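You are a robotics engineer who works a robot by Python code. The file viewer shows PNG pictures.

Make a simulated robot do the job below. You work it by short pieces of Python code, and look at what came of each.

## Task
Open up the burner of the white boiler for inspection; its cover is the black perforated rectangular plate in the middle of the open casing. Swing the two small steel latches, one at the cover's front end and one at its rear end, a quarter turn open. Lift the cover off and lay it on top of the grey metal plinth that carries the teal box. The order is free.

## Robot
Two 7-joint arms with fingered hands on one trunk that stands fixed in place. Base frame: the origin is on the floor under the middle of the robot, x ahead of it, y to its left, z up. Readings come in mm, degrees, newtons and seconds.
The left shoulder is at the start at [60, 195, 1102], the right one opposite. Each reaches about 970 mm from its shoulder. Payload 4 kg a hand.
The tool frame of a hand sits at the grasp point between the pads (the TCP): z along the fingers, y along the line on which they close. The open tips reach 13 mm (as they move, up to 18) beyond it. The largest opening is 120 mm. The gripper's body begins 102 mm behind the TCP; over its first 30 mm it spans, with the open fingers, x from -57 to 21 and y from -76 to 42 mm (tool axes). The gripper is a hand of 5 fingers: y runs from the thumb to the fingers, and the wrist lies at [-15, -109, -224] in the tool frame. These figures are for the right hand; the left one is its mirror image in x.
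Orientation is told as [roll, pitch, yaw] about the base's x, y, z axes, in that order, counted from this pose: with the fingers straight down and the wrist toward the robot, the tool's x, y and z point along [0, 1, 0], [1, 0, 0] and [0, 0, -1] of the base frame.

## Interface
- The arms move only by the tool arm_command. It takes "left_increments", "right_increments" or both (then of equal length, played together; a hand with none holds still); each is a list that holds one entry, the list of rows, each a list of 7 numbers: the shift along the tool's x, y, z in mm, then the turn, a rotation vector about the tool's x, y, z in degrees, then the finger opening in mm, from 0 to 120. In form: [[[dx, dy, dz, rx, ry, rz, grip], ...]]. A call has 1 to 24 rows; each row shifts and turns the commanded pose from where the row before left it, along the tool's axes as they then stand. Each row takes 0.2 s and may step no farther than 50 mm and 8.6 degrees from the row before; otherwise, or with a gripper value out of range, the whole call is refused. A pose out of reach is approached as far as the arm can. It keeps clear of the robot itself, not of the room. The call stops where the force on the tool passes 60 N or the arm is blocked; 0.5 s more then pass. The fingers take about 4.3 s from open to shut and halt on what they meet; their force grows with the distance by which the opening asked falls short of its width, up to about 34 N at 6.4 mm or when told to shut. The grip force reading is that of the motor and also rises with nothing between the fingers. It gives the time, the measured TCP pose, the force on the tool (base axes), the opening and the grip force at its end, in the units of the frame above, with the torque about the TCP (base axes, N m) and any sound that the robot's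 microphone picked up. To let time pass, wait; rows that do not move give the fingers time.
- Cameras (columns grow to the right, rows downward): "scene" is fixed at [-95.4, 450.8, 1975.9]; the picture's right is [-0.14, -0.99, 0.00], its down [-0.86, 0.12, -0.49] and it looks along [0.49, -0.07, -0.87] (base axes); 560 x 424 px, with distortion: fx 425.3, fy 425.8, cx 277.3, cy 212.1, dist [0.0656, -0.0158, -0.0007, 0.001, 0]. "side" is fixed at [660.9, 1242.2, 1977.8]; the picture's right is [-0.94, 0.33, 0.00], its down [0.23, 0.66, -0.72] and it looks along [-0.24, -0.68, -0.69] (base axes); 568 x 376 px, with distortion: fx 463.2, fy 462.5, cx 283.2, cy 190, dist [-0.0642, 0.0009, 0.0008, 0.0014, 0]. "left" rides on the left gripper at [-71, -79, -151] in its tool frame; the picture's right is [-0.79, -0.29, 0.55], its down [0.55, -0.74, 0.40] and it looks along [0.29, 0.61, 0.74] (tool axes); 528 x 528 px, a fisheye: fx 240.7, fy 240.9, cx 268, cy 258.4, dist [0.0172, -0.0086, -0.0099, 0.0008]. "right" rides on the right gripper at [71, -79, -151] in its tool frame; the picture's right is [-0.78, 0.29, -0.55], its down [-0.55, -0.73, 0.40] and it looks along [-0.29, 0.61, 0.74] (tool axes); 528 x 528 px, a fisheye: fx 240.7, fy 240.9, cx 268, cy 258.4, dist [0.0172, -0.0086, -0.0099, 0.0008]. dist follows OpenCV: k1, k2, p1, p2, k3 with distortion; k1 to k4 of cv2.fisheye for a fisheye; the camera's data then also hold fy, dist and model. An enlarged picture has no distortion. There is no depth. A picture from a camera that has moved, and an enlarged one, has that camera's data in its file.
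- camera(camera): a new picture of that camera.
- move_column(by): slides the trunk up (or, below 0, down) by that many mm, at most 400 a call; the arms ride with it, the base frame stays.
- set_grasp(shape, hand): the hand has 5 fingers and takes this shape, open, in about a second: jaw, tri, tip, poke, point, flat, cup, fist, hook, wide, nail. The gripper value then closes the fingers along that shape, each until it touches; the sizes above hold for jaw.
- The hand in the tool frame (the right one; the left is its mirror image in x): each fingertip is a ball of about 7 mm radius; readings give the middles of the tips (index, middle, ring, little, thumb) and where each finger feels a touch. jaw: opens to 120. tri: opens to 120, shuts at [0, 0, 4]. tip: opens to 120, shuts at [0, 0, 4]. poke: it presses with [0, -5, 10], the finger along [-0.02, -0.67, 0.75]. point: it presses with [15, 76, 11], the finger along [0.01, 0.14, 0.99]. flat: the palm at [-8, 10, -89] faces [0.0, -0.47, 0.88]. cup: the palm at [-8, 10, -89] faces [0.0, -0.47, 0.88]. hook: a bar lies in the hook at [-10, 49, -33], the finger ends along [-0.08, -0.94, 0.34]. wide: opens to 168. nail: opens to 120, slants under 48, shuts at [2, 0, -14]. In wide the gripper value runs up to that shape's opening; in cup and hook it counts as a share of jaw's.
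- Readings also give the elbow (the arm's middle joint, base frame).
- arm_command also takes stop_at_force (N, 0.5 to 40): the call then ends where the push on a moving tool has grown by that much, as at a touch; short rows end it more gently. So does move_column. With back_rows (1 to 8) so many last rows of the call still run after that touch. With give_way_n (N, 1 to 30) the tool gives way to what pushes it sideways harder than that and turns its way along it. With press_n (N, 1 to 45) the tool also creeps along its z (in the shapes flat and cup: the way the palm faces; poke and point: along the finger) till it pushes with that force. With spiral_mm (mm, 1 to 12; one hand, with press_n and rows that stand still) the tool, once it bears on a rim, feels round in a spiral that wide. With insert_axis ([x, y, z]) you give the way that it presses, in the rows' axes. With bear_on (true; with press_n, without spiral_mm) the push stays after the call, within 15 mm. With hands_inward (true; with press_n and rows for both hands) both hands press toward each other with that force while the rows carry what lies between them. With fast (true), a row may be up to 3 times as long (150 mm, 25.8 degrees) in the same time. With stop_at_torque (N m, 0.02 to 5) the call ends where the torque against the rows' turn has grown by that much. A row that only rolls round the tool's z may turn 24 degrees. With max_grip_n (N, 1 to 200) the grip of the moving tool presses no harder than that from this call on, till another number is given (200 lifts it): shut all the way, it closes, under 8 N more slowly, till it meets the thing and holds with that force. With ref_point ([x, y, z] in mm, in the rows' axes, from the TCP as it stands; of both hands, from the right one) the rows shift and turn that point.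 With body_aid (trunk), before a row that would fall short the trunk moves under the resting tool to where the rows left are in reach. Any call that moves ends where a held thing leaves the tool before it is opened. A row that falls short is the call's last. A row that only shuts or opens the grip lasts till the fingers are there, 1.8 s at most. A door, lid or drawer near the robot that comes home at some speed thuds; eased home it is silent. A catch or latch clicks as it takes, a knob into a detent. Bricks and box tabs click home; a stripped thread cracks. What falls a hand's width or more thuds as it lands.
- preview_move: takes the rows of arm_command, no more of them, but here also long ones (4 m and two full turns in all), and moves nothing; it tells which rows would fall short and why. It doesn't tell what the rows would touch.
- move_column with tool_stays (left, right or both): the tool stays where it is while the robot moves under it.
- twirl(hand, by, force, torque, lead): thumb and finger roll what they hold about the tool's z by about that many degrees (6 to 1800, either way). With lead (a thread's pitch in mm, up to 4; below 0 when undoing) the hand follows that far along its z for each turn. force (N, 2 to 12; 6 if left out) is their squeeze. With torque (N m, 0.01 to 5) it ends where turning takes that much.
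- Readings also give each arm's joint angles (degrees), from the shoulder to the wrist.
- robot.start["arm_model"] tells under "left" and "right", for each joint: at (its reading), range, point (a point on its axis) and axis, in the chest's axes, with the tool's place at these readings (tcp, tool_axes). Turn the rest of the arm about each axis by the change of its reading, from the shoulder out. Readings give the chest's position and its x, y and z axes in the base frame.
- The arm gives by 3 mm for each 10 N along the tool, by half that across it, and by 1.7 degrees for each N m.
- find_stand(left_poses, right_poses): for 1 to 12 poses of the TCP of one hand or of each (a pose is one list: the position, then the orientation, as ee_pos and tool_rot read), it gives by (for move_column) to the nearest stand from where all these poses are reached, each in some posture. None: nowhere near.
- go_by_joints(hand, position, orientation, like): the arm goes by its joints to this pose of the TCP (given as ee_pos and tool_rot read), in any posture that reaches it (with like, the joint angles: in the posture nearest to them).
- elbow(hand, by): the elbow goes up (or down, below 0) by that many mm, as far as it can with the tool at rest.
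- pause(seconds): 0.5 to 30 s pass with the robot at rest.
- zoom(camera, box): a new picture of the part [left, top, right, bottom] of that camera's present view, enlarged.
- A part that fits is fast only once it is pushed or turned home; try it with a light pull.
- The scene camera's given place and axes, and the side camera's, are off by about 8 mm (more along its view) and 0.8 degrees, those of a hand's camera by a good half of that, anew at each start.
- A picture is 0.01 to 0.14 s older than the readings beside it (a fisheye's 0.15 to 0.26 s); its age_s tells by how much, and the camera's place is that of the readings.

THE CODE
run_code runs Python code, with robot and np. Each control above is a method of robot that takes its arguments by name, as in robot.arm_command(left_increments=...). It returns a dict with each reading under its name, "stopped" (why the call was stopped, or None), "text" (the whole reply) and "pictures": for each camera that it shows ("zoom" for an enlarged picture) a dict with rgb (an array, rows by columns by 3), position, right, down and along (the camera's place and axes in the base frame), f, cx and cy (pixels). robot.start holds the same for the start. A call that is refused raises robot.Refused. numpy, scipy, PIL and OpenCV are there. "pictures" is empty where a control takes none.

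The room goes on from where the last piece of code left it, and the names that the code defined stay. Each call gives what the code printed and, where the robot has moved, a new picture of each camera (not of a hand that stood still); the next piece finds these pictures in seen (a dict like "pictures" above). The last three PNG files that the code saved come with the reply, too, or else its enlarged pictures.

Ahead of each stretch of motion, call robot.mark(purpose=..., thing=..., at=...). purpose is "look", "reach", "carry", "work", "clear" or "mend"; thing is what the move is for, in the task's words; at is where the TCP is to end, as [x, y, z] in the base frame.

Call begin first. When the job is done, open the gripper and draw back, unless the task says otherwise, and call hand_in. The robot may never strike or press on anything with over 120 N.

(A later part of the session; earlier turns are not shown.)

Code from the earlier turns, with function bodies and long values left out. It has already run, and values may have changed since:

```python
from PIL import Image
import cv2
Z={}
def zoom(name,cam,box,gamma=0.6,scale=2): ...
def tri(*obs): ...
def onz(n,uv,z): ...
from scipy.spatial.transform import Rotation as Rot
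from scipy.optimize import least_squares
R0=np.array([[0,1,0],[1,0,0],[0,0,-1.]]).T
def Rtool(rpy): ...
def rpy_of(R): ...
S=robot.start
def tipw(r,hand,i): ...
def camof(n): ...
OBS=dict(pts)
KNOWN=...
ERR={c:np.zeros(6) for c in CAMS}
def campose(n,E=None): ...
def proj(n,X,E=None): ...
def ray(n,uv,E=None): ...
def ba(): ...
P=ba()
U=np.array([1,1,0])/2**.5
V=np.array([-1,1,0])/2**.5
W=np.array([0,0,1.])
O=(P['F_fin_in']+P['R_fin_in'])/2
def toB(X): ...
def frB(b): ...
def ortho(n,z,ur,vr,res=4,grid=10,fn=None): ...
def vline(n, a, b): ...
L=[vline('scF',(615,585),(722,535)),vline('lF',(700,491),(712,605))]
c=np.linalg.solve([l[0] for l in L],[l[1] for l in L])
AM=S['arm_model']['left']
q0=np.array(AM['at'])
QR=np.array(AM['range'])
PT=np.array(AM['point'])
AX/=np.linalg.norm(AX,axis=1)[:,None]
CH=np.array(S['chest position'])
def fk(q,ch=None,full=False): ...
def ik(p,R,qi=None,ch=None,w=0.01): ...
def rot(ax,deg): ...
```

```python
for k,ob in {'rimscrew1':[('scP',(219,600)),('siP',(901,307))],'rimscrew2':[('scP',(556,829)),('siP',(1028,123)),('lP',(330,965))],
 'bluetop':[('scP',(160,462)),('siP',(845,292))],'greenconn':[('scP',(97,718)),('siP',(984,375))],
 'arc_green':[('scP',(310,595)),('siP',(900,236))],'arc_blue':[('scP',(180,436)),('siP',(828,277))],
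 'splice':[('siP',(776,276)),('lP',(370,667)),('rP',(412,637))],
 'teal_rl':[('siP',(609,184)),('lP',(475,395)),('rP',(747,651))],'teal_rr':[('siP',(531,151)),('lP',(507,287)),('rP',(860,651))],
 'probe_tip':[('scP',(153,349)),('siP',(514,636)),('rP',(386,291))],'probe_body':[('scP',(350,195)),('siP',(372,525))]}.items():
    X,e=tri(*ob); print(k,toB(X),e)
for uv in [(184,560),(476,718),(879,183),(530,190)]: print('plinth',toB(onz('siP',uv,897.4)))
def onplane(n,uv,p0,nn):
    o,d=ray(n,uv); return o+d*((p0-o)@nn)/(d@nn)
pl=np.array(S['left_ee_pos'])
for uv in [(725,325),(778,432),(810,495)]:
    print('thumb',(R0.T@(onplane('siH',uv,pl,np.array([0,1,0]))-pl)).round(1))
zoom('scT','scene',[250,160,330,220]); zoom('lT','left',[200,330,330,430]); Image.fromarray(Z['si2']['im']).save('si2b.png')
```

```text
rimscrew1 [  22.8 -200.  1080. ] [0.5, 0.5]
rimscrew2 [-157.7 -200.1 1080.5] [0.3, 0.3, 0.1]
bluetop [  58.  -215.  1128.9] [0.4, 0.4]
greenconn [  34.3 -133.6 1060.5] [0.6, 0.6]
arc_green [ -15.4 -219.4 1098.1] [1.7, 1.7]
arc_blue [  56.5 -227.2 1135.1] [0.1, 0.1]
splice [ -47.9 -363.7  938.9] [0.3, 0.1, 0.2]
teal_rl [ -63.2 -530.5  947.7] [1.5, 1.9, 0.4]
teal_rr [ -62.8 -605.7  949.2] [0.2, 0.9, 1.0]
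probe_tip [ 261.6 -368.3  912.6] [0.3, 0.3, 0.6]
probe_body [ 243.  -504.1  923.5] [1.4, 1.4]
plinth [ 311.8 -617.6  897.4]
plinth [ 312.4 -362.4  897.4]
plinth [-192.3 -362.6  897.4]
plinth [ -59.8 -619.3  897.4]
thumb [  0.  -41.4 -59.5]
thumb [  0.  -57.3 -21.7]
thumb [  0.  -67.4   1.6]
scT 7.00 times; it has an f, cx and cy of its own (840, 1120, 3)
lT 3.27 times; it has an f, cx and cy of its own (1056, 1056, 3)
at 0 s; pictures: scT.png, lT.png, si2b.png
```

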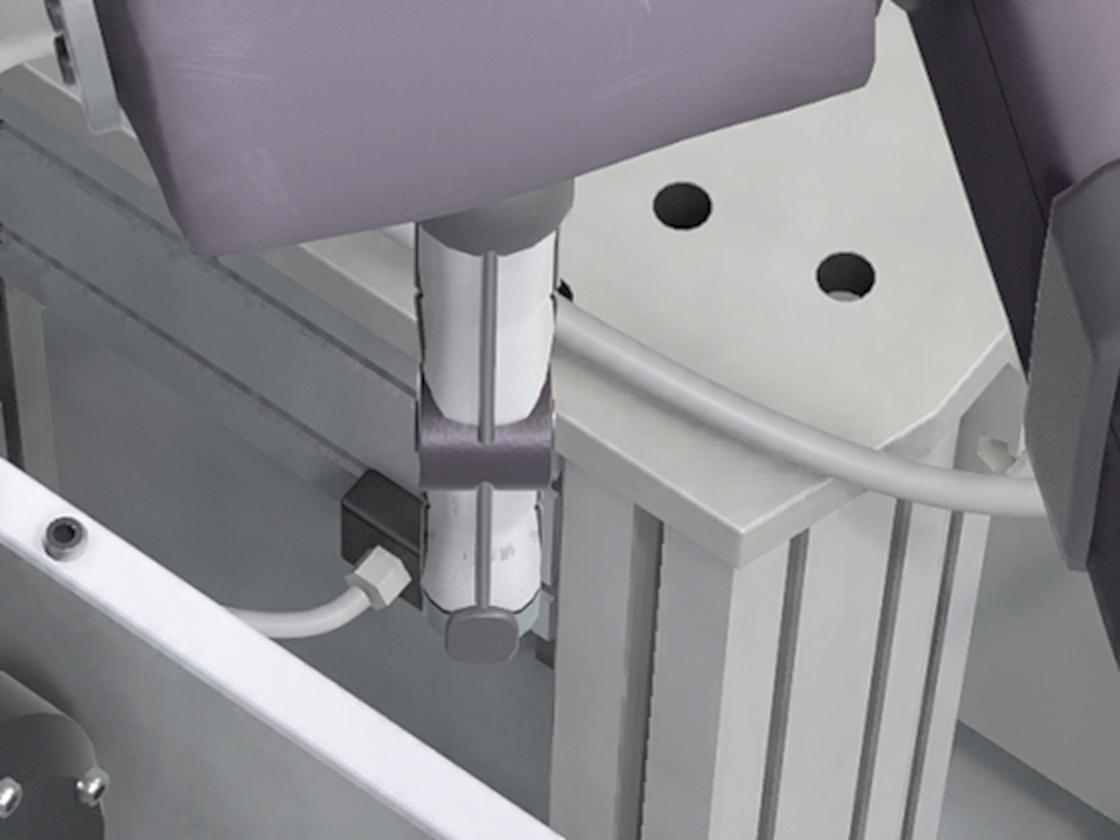

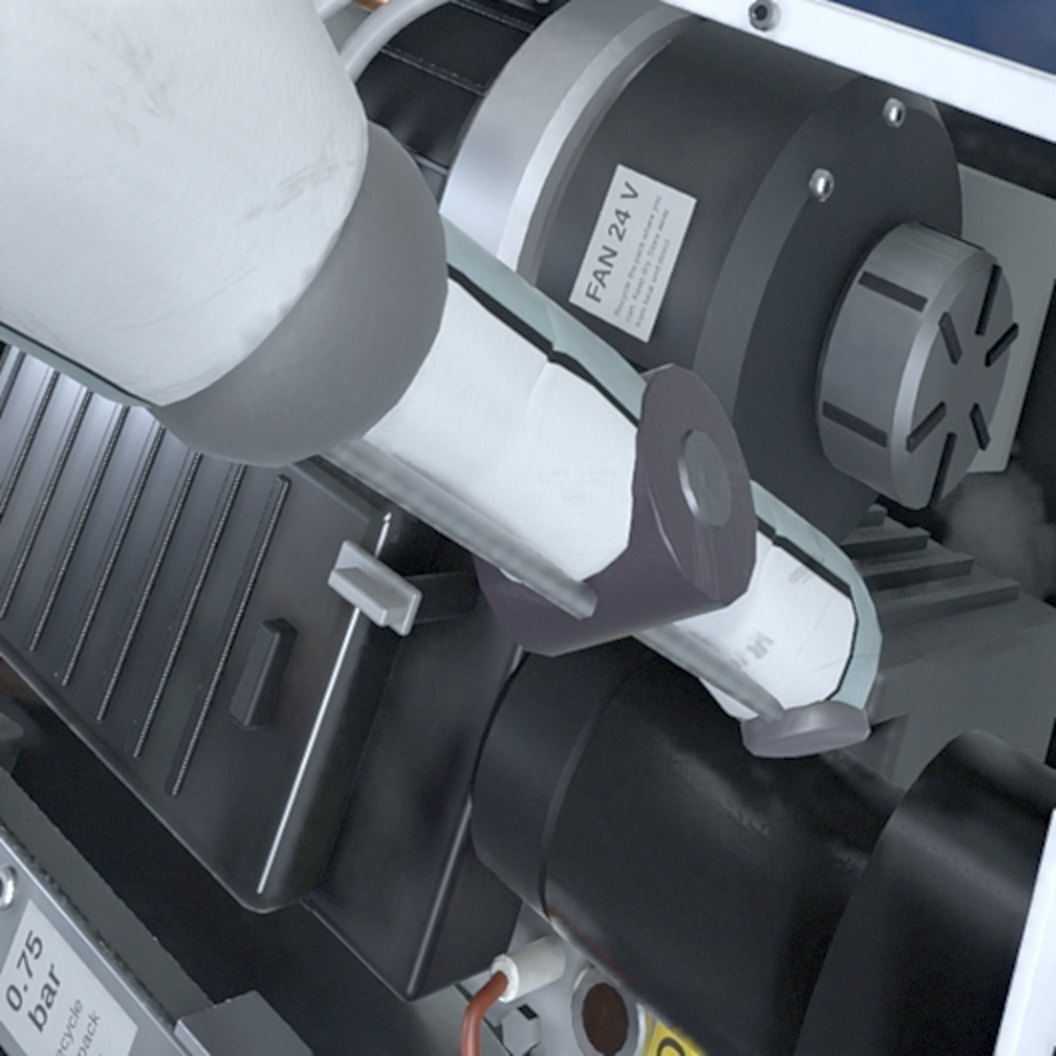

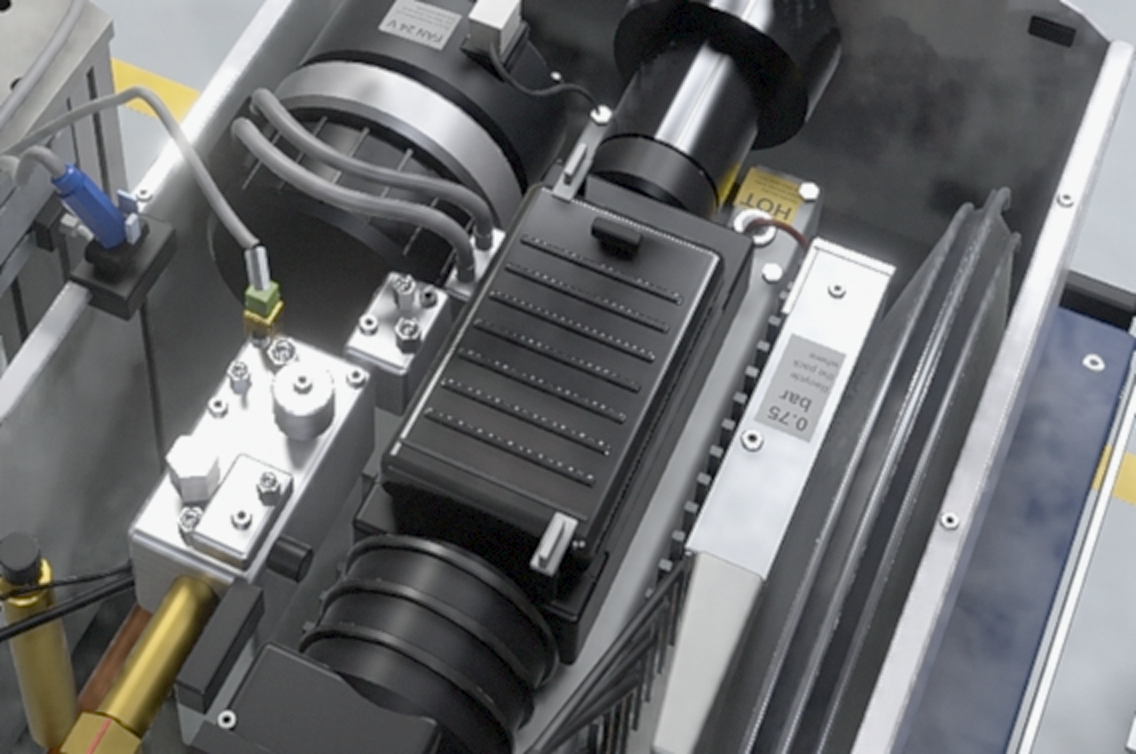

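```python
from scipy.spatial.transform import Slerp
def show(r,keys=('t','stopped','left_ee_pos','left_tool_rot','left_wrist_force','left_wrist_torque','left_grip_width','left_finger_force','left_fingertips','left_joint angles','left_elbow','chest position')):
    print('\n'.join(l for l in r['text'].split('\n') if not l.startswith('right_') and not l.startswith('chest axes')))
def mkrows(p,R,poses,grips):
    rows=[]
    if np.isscalar(grips): grips=[grips]*len(poses)
    for (p2,R2),g in zip(poses,grips):
        rows.append([*map(float,R.T@(p2-p)),*map(float,np.degrees(Rot.from_matrix(R.T@R2).as_rotvec())),float(g)]); p,R=p2,R2
    return rows
def ease(n,a=0.25):
    t=(np.arange(n)+.5)/n; v=np.minimum(1,np.minimum(t,1-t)/a); return np.cumsum(v)/v.sum()
def bez(ctrl,Ra,Rb,n,r0=0,r1=1,a=0.25):
    from scipy.special import comb
    ctrl=np.array(ctrl,float); m=len(ctrl)-1; t=np.linspace(0,1,400)[:,None]
    c=sum(comb(m,i)*t**i*(1-t)**(m-i)*ctrl[i] for i in range(m+1))
    s=np.r_[0,np.cumsum(np.linalg.norm(np.diff(c,axis=0),axis=1))]; s/=s[-1]
    sl=Slerp([0,1],Rot.from_matrix([Ra,Rb])); out=[]
    for e in ease(n,a):
        out.append((np.array([np.interp(e,s,c[:,k]) for k in range(3)]), sl(float(np.clip((e-r0)/(r1-r0),0,1))).as_matrix()))
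    return out
def chk(rows):
    a=np.array(rows); print('rows',len(a),'max step',np.linalg.norm(a[:,:3],axis=1).max().round(1),'max turn',np.linalg.norm(a[:,3:6],axis=1).max().round(1))
def pose(r): return np.array(r['left_ee_pos'],float),Rtool(r['left_tool_rot'])
Rf=Rtool([0,0,45])
tip=np.array([-15,75,4.])
tgt=frB((-86,-47,1088))-Rf@tip
robot.mark(purpose='reach',thing='front latch',at=[float(x) for x in (tgt-[0,0,23]).round()])
r=robot.set_grasp(shape='point',hand='left'); show(r)
tip=np.array(r['left_fingertips'][0]); tgt=frB((-86,-47,1088))-Rf@tip
p,R=pose(r)
path=bez([p,np.array([tgt[0],tgt[1],1260]),tgt],R,Rf,12,r1=0.9)
rows=mkrows(p,R,path,120); chk(rows)
print(robot.preview_move(left_increments=[rows])['text'])
```

```text
t: 1.6
left_ee_pos: [359.5, 387.3, 1279.1]
left_tool_rot: [-0.1, 0.1, 0.1]
left_wrist_force: [-0.4, 0.0, 0.7]
left_wrist_torque: [0.01, -0.01, -0.01]
left_grip_width: 0.0
left_finger_force: 0.0
left_shape: point
left_fingertips: [[-13.9, 77.1, 3.7], [10.2, -13.4, -62.5], [23.4, -14.2, -72.1], [36.7, -13.0, -75.0], [-19.9, 47.9, -30.7]]
left_joint angles: [9.8, -29.9, 5.9, 108.1, -12.1, 62.9, -8.6]
left_elbow: [-80.7, 280.7, 1414.8]
trunk travel left (down, up): [-524.0, 66.0]
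chest position: [0.4, -0.4, 1103.1]
rows 12 max step 32.0 max turn 5.5
every row is in reach
left fingertips at the last pose, as now bent (base frame): [[368.0, 598.0, 1090.0], [287.0, 551.0, 1155.0], [276.0, 560.0, 1166.0], [267.0, 570.0, 1168.0], [351.0, 573.0, 1123.0]]
at 2 s; pictures: scene, left, side
```

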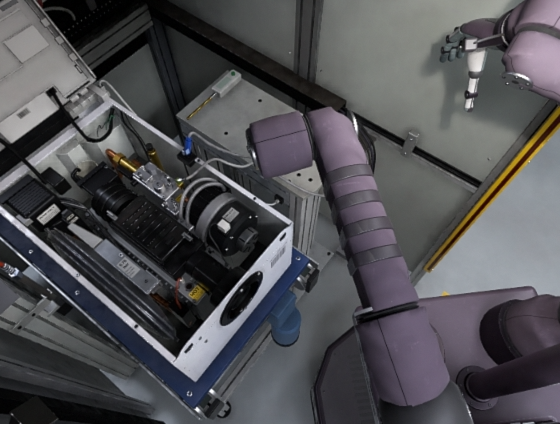

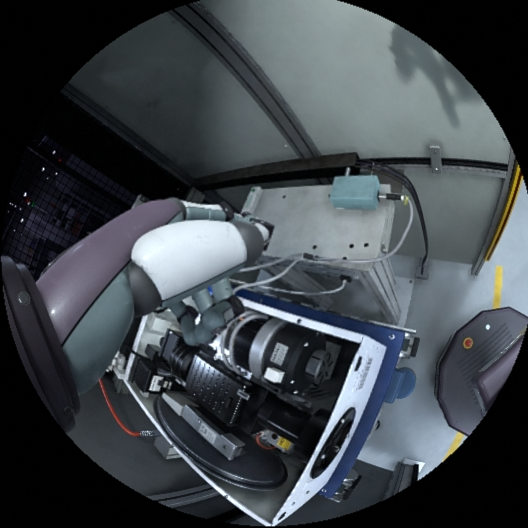

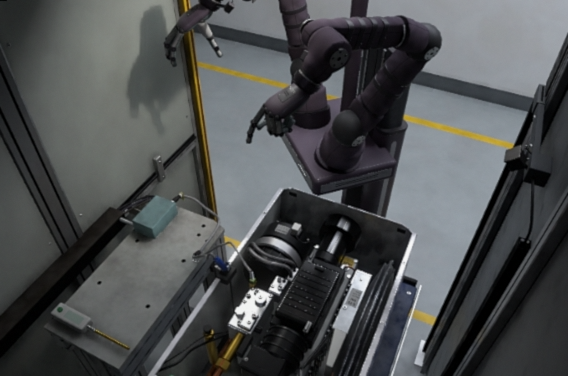

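```python
zoom('l2','left',[185,335,265,415])
p=(p+np.array(S['left_ee_pos']))/2; R=R0.copy()
tip=np.array([-14.5,76.2,4.0]); tgt=frB((-86,-47,1085))-Rf@tip
path=bez([p,np.array([tgt[0],tgt[1],1260]),tgt],R,Rf,12,r1=0.9)
rows=mkrows(p,R,path,120); chk(rows)
r=robot.arm_command(left_increments=[rows]); show(r)
CMD=path[-1]; print('cmd',CMD[0].round(1)); print('tip',toB(tipw(r,'left',0)))
def fullproj(cam,X):
    pic=S['pictures'][cam]; R=np.array([pic['right'],pic['down'],pic['along']]).T; e=ERR[cam]
    o=np.array(pic['position'])+R@e[:3]; R=R@Rot.from_rotvec(np.radians(e[3:])).as_matrix(); d=R.T@(X-o)
    k1={'scene':.0656,'side':-.0642}[cam]; x=d[:2]/d[2]; x=x*(1+k1*(x@x))
    return x*pic['f']+[pic['cx'],pic['cy']]
def zat(name,cam,X,h=18,**k):
    c=fullproj(cam,X); return zoom(name,cam,[c[0]-h,c[1]-h,c[0]+h,c[1]+h],**k)
def circ(name,Xs,rad=7):
    im=Z[name]['im'].copy()
    for X in Xs:
        c=proj(name,X); o,R=campose(name); rr=np.linalg.norm(proj(name,X+rad*R[:,0])-c)
        cv2.circle(im,tuple(int(round(v)) for v in c),int(rr),(255,0,0),1); cv2.circle(im,tuple(int(round(v)) for v in c),2,(255,0,0),-1); print(name,c.round(),round(rr))
    Image.fromarray(im).save(name+'.png')
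T=tipw(r,'left',0)
zat('sc5','scene',T-[0,0,8]); circ('sc5',[T]); zat('si5','side',T-[0,0,8]); circ('si5',[T])
```

```text
l2 4.72 times; it has an f, cx and cy of its own (1056, 1056, 3)
rows 12 max step 32.4 max turn 5.6
t: 5.2
left_ee_pos: [302.8, 554.6, 1089.9]
left_tool_rot: [0.1, 0.0, 45.0]
left_wrist_force: [-0.1, 0.1, 0.1]
left_wrist_torque: [0.02, -0.01, 0.02]
left_grip_width: 0.0
left_finger_force: 0.1
left_shape: point
left_fingertips: [[-13.6, 74.3, 3.6], [9.3, -11.2, -68.6], [24.0, -13.1, -74.0], [36.2, -12.2, -80.9], [-19.3, 46.4, -31.7]]
left_joint angles: [43.8, -24.0, 2.7, 131.6, -31.8, 24.1, 22.8]
left_elbow: [-14.5, 237.0, 1443.1]
left joints allow a turn about the tool's z of: [210.0, -140.0]
trunk travel left (down, up): [-524.0, 66.0]
chest position: [0.5, -0.3, 1103.1]
cmd [ 302.9  555.4 1089. ]
tip [ -88.5  -46.6 1086.3]
sc5 11.69 times; it has an f, cx and cy of its own (840, 1120, 3)
sc5 [544. 374.] 71
si5 10.40 times; it has an f, cx and cy of its own (754, 1136, 3)
si5 [563. 342.] 59
at 5 s; pictures: scene, left, side, l2.png, sc5.png, si5.png
```

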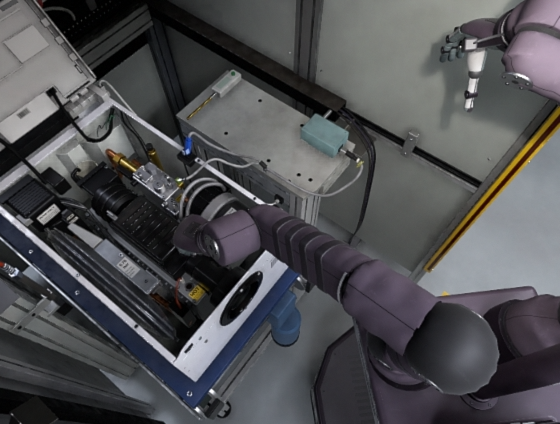

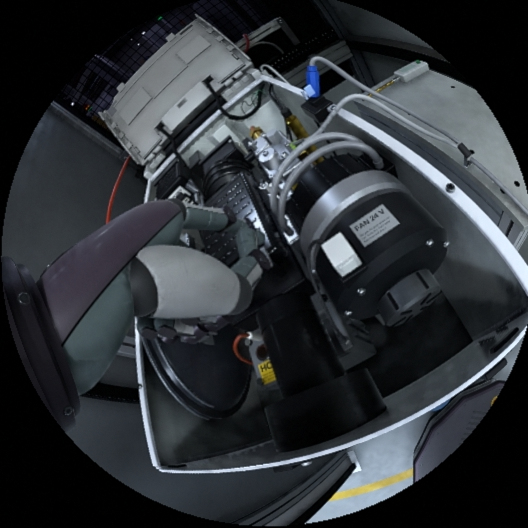

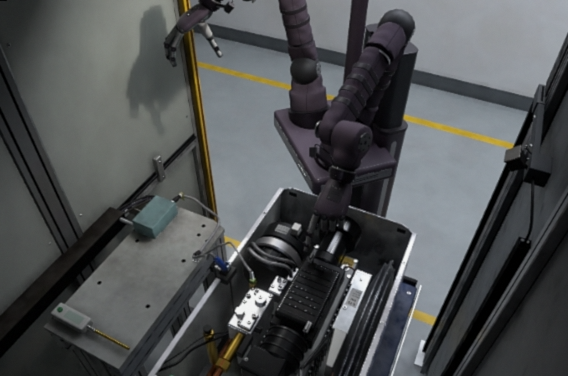

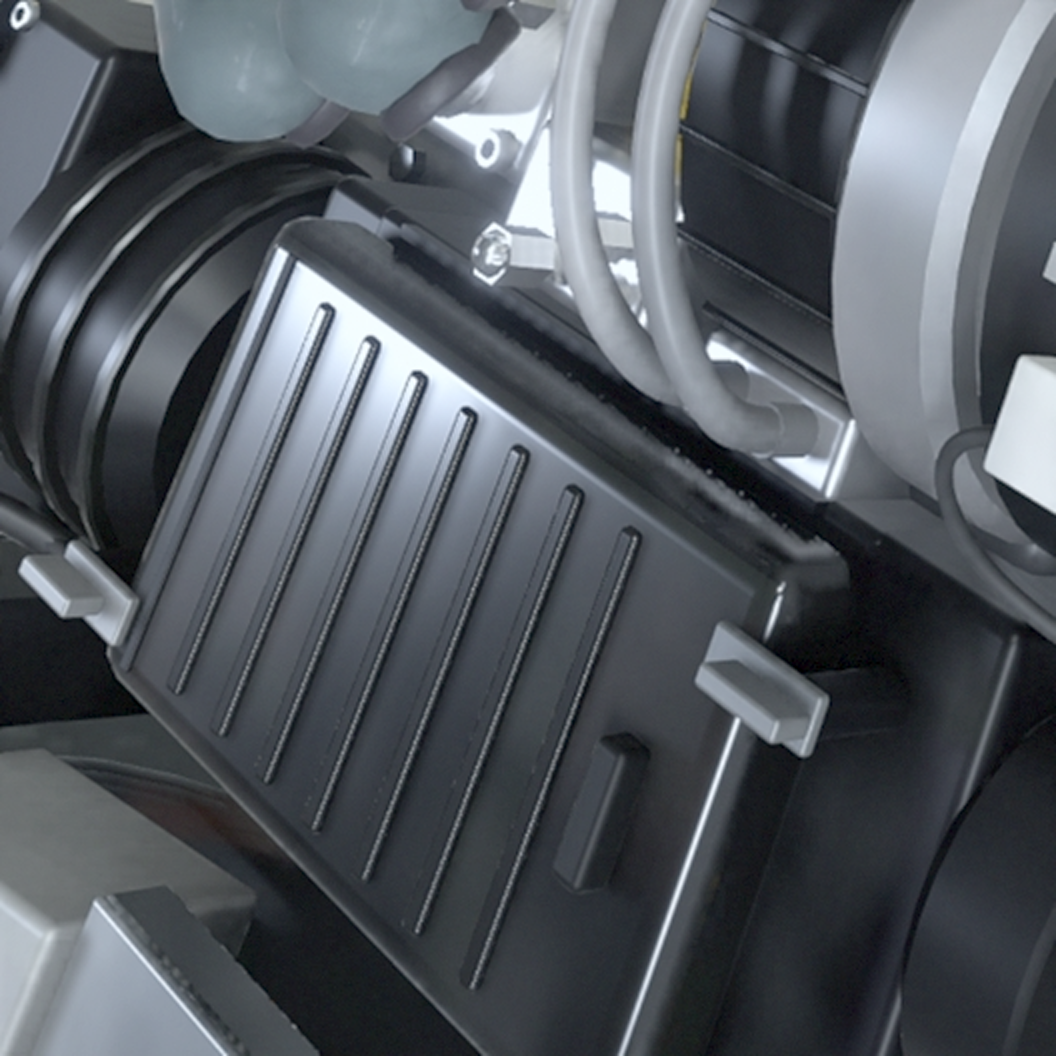

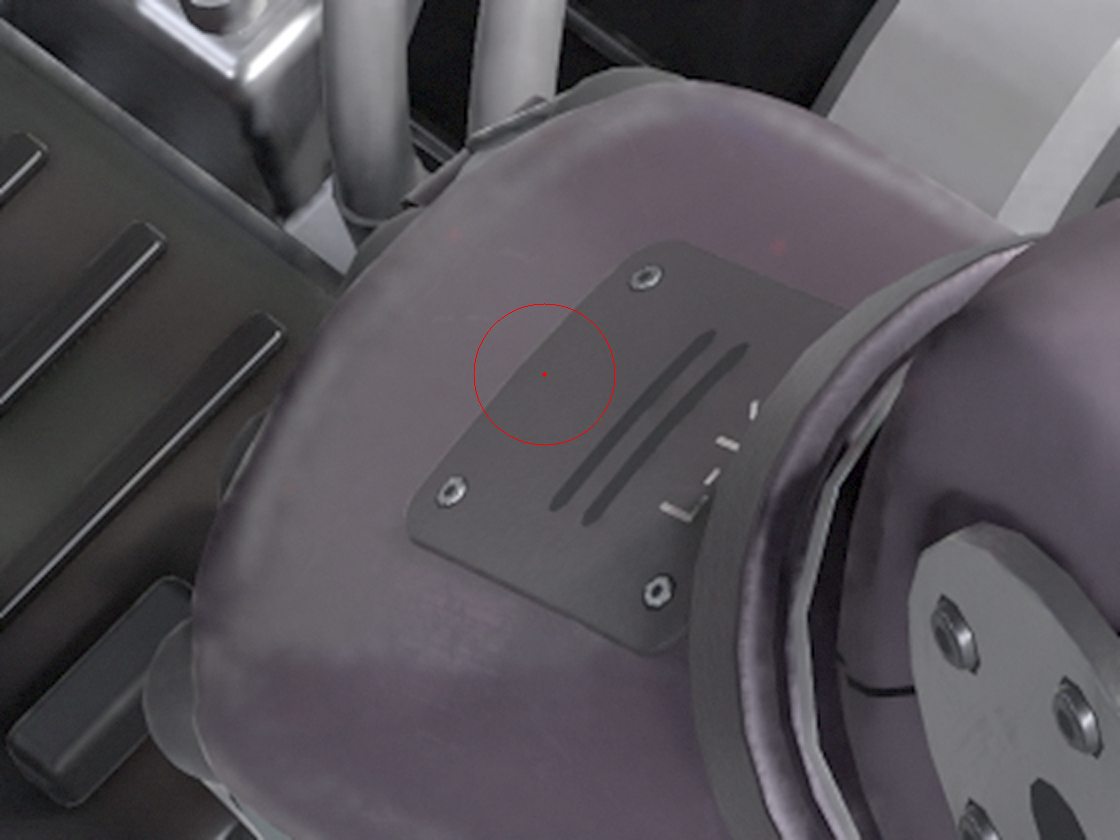

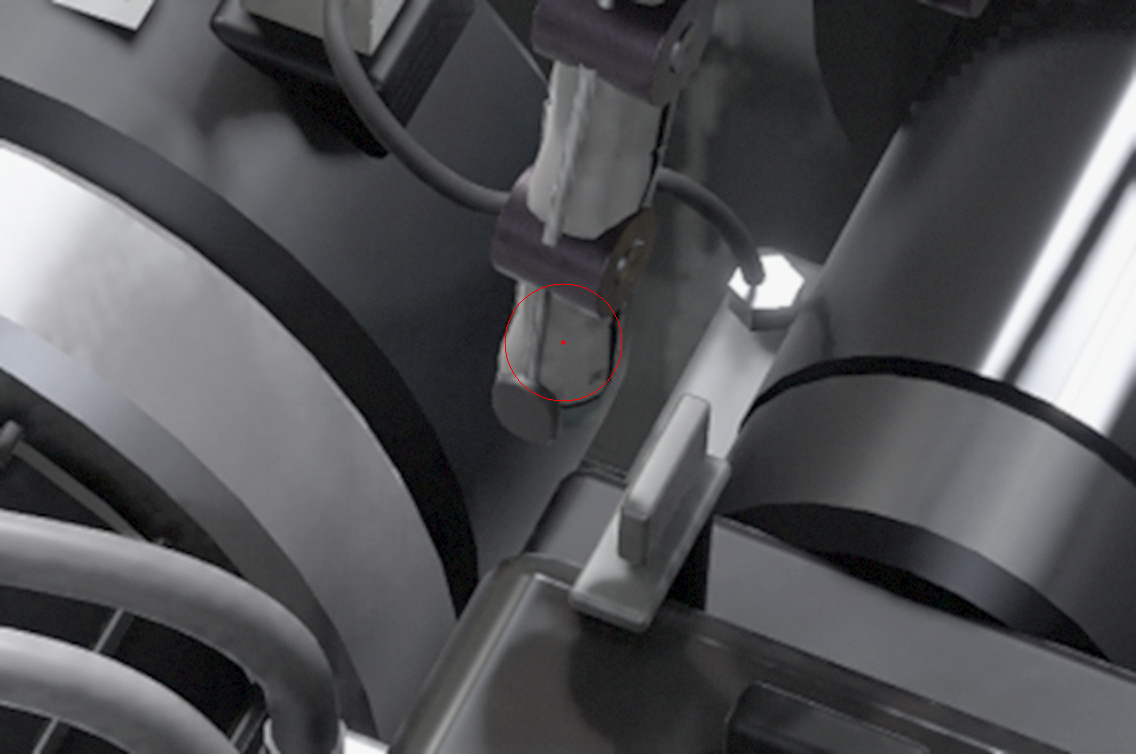

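```python
r1=r
zoom('l3','left',[205,170,305,270]); circ('l3',[T])
zoom('l4','left',[240,120,320,200])
for k in ('r1R','r7R','r1L','R_fin_in','R_fin_out','F_fin_in'): print(k,proj('l3',P[k]).round())
zoom('l5','left',[330,160,480,310])
```

```text
l3 4.96 times; it has an f, cx and cy of its own (1056, 1056, 3)
l3 [588. 717.] 76
l4 5.37 times; it has an f, cx and cy of its own (1056, 1056, 3)
r1R [400. 148.]
r7R [605. 625.]
r1L [ 12. 492.]
R_fin_in [-60. 322.]
R_fin_out [-71. 253.]
F_fin_in [585. 836.]
l5 2.07 times; it has an f, cx and cy of its own (1056, 1056, 3)
at 5 s; pictures: l3.png, l4.png, l5.png
```

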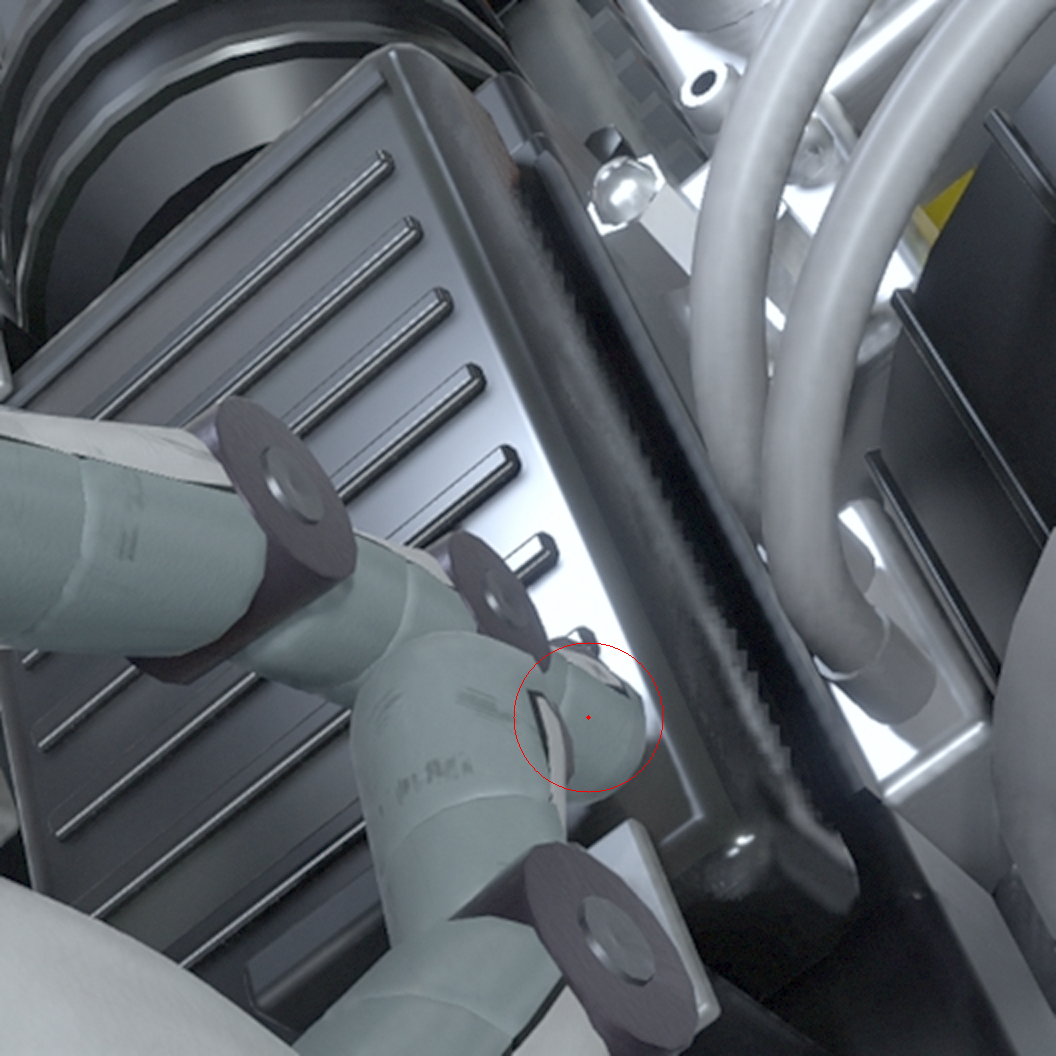

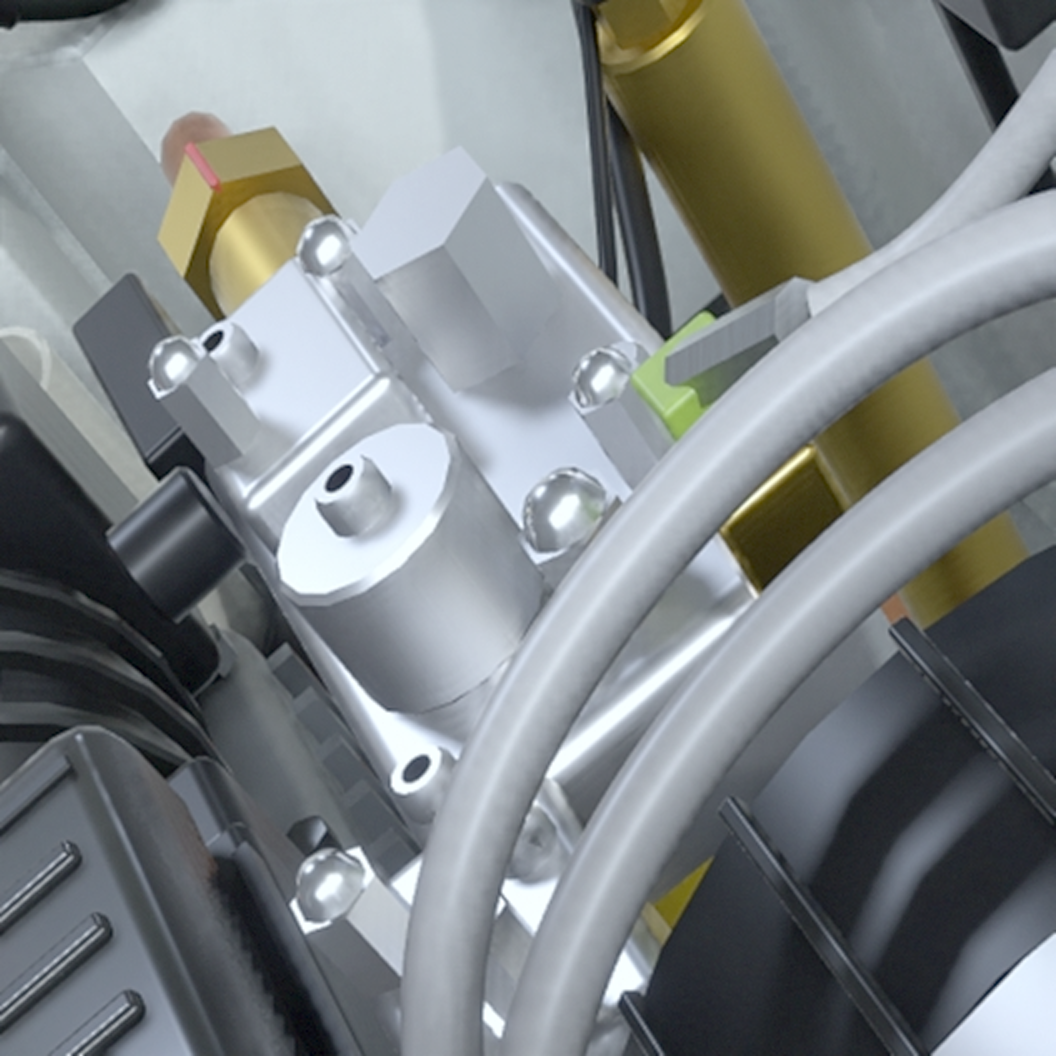

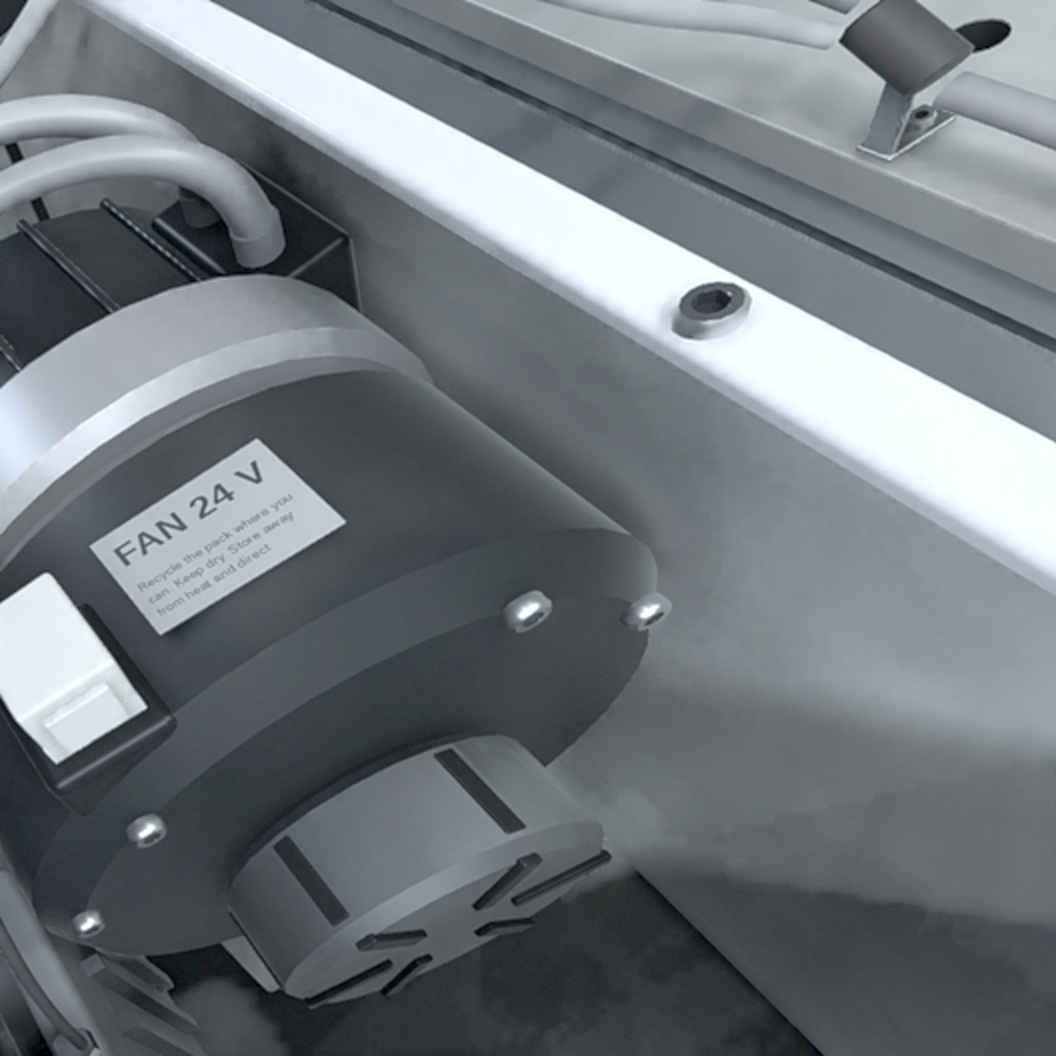

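```python
OBS['r1R']+= [('l3',(381,156)),('l2',(324,308))]
OBS['r7R']+= [('l2',(629,533))]
OBS['F_ir']+= [('l3',(630,822))]
OBS['F_or']+= [('l3',(708,1012))]
OBS['screwV']=[('sc3',(357,95)),('si3',(284,573)),('l3',(704,83)),('l4',(415,769))]
OBS['rim2']=[('scP',(556,829)),('siP',(1028,123)),('lT',(763,13)),('l5',(713,302))]
OBS['capA']=[('sc3',(401,237)),('si3',(451,425)),('l3',(625,192))]
OBS['capB']=[('sc3',(596,260)),('si3',(436,285))]
OBS['screwA']=[('sc3',(582,376)),('si3',(516,314))]
KNOWN+= [('l3',(570,730),T,1.0),('si5',(553,378),T,1.0),('scT',(482,602),tipw(S,'left',4),1.2),('lT',(805,665),tipw(S,'left',4),1.5)]
P=ba()
print('tip tri',tri(('l3',(570,730)),('si5',(553,378))),T)
O=(P['F_fin_in']+P['R_fin_in'])/2; O[2]=0
d=(P['r1L']-P['r7L'])+(P['r1R']-P['r7R']); print('yaw',np.degrees(np.arctan2(d[1],d[0])))
for k in P: print(k,toB(P[k]))
print(toB(T),toB(tri(('l3',(570,730)),('si5',(553,378)))[0]))
```

```text
scene [ 3.89  2.37 16.56 -1.06 -0.43 -0.48]
side [ 5.18 -3.43 -6.1  -0.28  0.27 -0.24]
left [ 5.44 -1.97  0.55 -0.14 -0.3   0.71]
right [ 0.26 -0.46  0.03  0.08 -0.4   0.44]
r1L [ 403.9  755.2 1058.6] [0.5, 0.4, 0.4] [0.7 1.  0.9]
r7L [ 332.1  683.  1058.7] [0.3, 0.5, 0.5] [0.6 0.8 0.9]
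r7R [ 387.5  628.6 1058.7] [0.2, 0.4, 0.2, 0.5] [0.6 0.8 0.9]
r1R [ 459.4  700.9 1058.6] [0.3, 0.1, 0.3, 0.7] [0.7 0.9 0.9]
screw [ 329.7  756.  1054. ] [0.1, 0.1, 0.2] [0.7 1.  1. ]
hA [775.1 502.2 899.8] [0.3, 0.2, 0.1, 0.2] [1.3 1.1 1.5]
hB [895.  382.2 899.9] [0.5, 0.7, 0.2, 0.7] [1.6 1.2 1.5]
hC [655.4 381.6 899.9] [0.2, 0.1, 0.1] [1.1 0.9 1.5]
hD [593.2 298.9 900. ] [0.2, 0.5, 0.2, 0.2] [1.  0.8 1.5]
hE [571.6 267.4 899.9] [0.3, 0.2, 0.2, 0.4] [0.9 0.7 1.5]
green [993.6 459.7 932.3] [0.4, 0.3, 0.1, 0.4] [1.8 1.4 1.6]
ws1 [915.2 184.6 983.3] [0.1, 0.3, 0.1, 0.4] [1.7 1.1 1.6]
ws2 [1001.9  271.8  986.7] [0.2, 0.5, 0.4] [1.9 1.3 1.6]
pc [867.4 655.6 899.5] [0.7, 1.2, 0.6] [1.5 1.4 1.5]
F_fin_in [ 357.7  608.3 1070.3] [0.1, 0.1, 0.0] [0.6 0.7 0.9]
F_fin_out [ 344.5  595.2 1070.3] [0.1, 0.0, 0.1] [0.6 0.7 0.9]
F_il [ 359.4  617.1 1060.2] [0.2, 0.2] [0.7 0.8 1.1]
F_ir [ 365.9  610.4 1059.8] [0.1, 0.1, 0.3, 0.3] [0.6 0.7 0.9]
F_ol [ 341.   598.1 1059.8] [0.1, 0.1, 0.0] [0.6 0.7 1. ]
F_or [ 347.2  591.6 1059.9] [0.0, 0.3, 0.3] [0.6 0.9 1.2]
R_fin_in [ 426.1  773.4 1070.6] [0.2, 0.1, 0.1] [0.8 1.  0.9]
R_fin_out [ 439.4  786.7 1070.5] [0.1, 0.0, 0.1] [0.8 1.1 0.9]
R_il [ 417.5  771.2 1060.4] [0.4, 0.1, 0.3] [0.7 1.  1. ]
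R_ir [ 424.1  764.8 1059.8] [0.2, 0.1, 0.2] [0.7 1.  1. ]
R_ol [ 436.   790.  1060.2] [0.0, 0.0] [0.8 1.1 1.2]
R_or [ 442.6  783.5 1060.2] [0.1, 0.3, 0.2] [0.8 1.1 1. ]
screwV [ 479.4  663.1 1042.1] [0.4, 0.1, 0.2, 0.2] [0.7 0.9 0.9]
rim2 [ 422.6  438.4 1083.2] [0.1, 0.6, 0.4, 0.8] [0.6 0.5 1. ]
capA [ 452.2  655.3 1054.4] [0.3, 0.1, 0.2] [0.7 0.9 0.9]
capB [ 446.6  632.5 1054.2] [0.1, 0.1] [0.7 0.9 1.1]
screwA [ 435.8  635.9 1046.6] [0.1, 0.1] [0.7 0.9 1.1]
scH (337, 327) [341. 326.]
scH (408, 319) [409. 321.]
scH (477, 297) [477. 296.]
scH (553, 738) [549. 738.]
siH (810, 495) [808. 508.]
l3 (570, 730) [572. 723.]
si5 (553, 378) [550. 374.]
scT (482, 602) [471. 598.]
lT (805, 665) [780. 620.]
cost 47.076866591845544
tip tri (array([ 364.6,  597.9, 1085.7]), [0.1, 0.1]) [ 364.95022854  597.52583915 1086.27626902]
yaw 45.16549393622219
r1L [  54.    37.  1058.6]
r7L [ -47.8   36.7 1058.7]
r7R [ -47.1  -40.9 1058.7]
r1R [  54.8  -40.6 1058.6]
screw [   2.    90.1 1054. ]
hA [ 137.6 -404.4  899.8]
hB [ 137.5 -574.   899.9]
hC [ -32.3 -405.   899.9]
hD [-134.8 -419.5  900. ]
hE [-172.4 -426.5  899.9]
green [ 262.  -588.9  932.3]
ws1 [  12.1 -728.1  983.3]
ws2 [ 135.  -727.7  986.7]
pc [ 311.3 -361.2  899.5]
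F_fin_in [ -82.6  -34.2 1070.3]
F_fin_out [-101.2  -34.1 1070.3]
F_il [ -75.2  -29.2 1060.2]
F_ir [ -75.2  -38.5 1059.8]
F_ol [-101.6  -29.5 1059.8]
F_or [-101.8  -38.6 1059.9]
R_fin_in [  82.6   34.2 1070.6]
R_fin_out [ 101.4   34.2 1070.5]
R_il [  74.9   38.7 1060.4]
R_ir [  75.    29.5 1059.8]
R_ol [ 101.3   38.9 1060.2]
R_or [ 101.4   29.7 1060.2]
screwV [  42.2  -81.5 1042.1]
rim2 [-156.8 -200.2 1083.2]
capA [  17.5  -67.8 1054.4]
capB [  -2.5  -79.9 1054.2]
screwA [  -7.8  -69.9 1046.6]
[ -85.1  -46.9 1086.3] [ -85.   -46.4 1085.7]
at 5 s; pictures: none, as the robot has not moved
```

```python
TIP=np.array([-13.7,74.5,3.7])
def go(path,grip=120,**k):
    global CMD,r
    rows=mkrows(*CMD,path,grip); chk(rows)
    r=robot.arm_command(left_increments=[rows],**k); show(r)
    CMD=path[-1] if r['stopped'] is None else pose(r)
    print('cmd',CMD[0].round(1),'stopped',r['stopped'],'| tip B',toB(tipw(r,'left',0)))
    return r
off=toB(CMD[0]+CMD[1]@TIP)-np.array([-85.05,-46.65,1086.0]); print('off',off)
def tp(b,R): return (frB(np.array(b)+off)-R@TIP,R)
PF=np.array([-96.1,-34.1]); PR=np.array([96.1,34.2])
def arcpt(piv,th,s=10.5,n=-9.3,z=1067.5):
    c,sn=np.cos(np.radians(th)),np.sin(np.radians(th)); return np.array([piv[0]+c*s-sn*n,piv[1]+sn*s+c*n,z])
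a=tp((-85.6,-46.3,1067.5),Rf)
go(bez([CMD[0],a[0]],Rf,Rf,4),stop_at_force=5)
if r['stopped'] is None:
    path=[tp(arcpt(PF,th),Rf) for th in (0,10,22,35,48,60,72,82,90)]
    robot.mark(purpose='work',thing='front latch',at=[float(x) for x in path[-1][0].round()])
    go(path,stop_at_force=8)
T=tipw(r,'left',0)
zat('si6','side',frB((-92,-30,1066))); circ('si6',[T]); zoom('l6','left',[205,185,305,285]); circ('l6',[T])
```

```text
off [ 0.75  0.05 -0.7 ]
rows 4 max step 6.2 max turn 0.0
t: 6.7
left_ee_pos: [301.4, 552.9, 1072.6]
left_tool_rot: [0.1, 0.1, 45.0]
left_wrist_force: [0.5, -0.3, -0.4]
left_wrist_torque: [0.01, -0.03, -0.01]
left_grip_width: 0.0
left_finger_force: 0.0
left_shape: point
left_fingertips: [[-13.6, 74.3, 3.6], [9.3, -11.2, -68.6], [24.0, -13.1, -74.0], [36.2, -12.2, -80.9], [-19.3, 46.4, -31.7]]
left_joint angles: [45.8, -23.0, 3.4, 133.8, -33.3, 20.8, 24.1]
left_elbow: [-11.1, 238.5, 1446.8]
left joints allow a turn about the tool's z of: [210.0, -140.0]
trunk travel left (down, up): [-524.0, 66.0]
chest position: [0.5, -0.3, 1103.1]
cmd [ 302.2  555.2 1070.5] stopped None | tip B [ -87.3  -47.2 1068.8]
rows 9 max step 3.2 max turn 0.0
t: 9.1
left_ee_pos: [286.4, 569.5, 1072.3]
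left_tool_rot: [0.0, -0.1, 44.9]
left_wrist_force: [2.6, 1.8, 0.2]
left_wrist_torque: [0.07, -0.08, -0.09]
left_grip_width: 0.0
left_finger_force: 0.1
left_shape: point
left_fingertips: [[-13.3, 77.1, 5.0], [9.3, -11.2, -68.6], [24.0, -13.1, -74.0], [36.2, -12.2, -80.9], [-19.3, 46.4, -31.7]]
left_touch: [[-12.2, 71.8, 3.6], -, -, -, -]
left_joint angles: [42.8, -23.1, -2.2, 132.3, -30.8, 21.2, 18.3]
left_elbow: [-17.0, 245.9, 1443.9]
left joints allow a turn about the tool's z of: [210.0, -140.0]
trunk travel left (down, up): [-524.0, 66.0]
chest position: [0.7, -0.2, 1103.1]
cmd [ 285.3  570.4 1070.5] stopped None | tip B [ -83.3  -24.7 1067.4]
si6 10.40 times; it has an f, cx and cy of its own (754, 1136, 3)
si6 [584. 445.] 59
l6 5.03 times; it has an f, cx and cy of its own (1056, 1056, 3)
l6 [562. 555.] 75
at 9 s; pictures: scene, left, side, si6.png, l6.png
```

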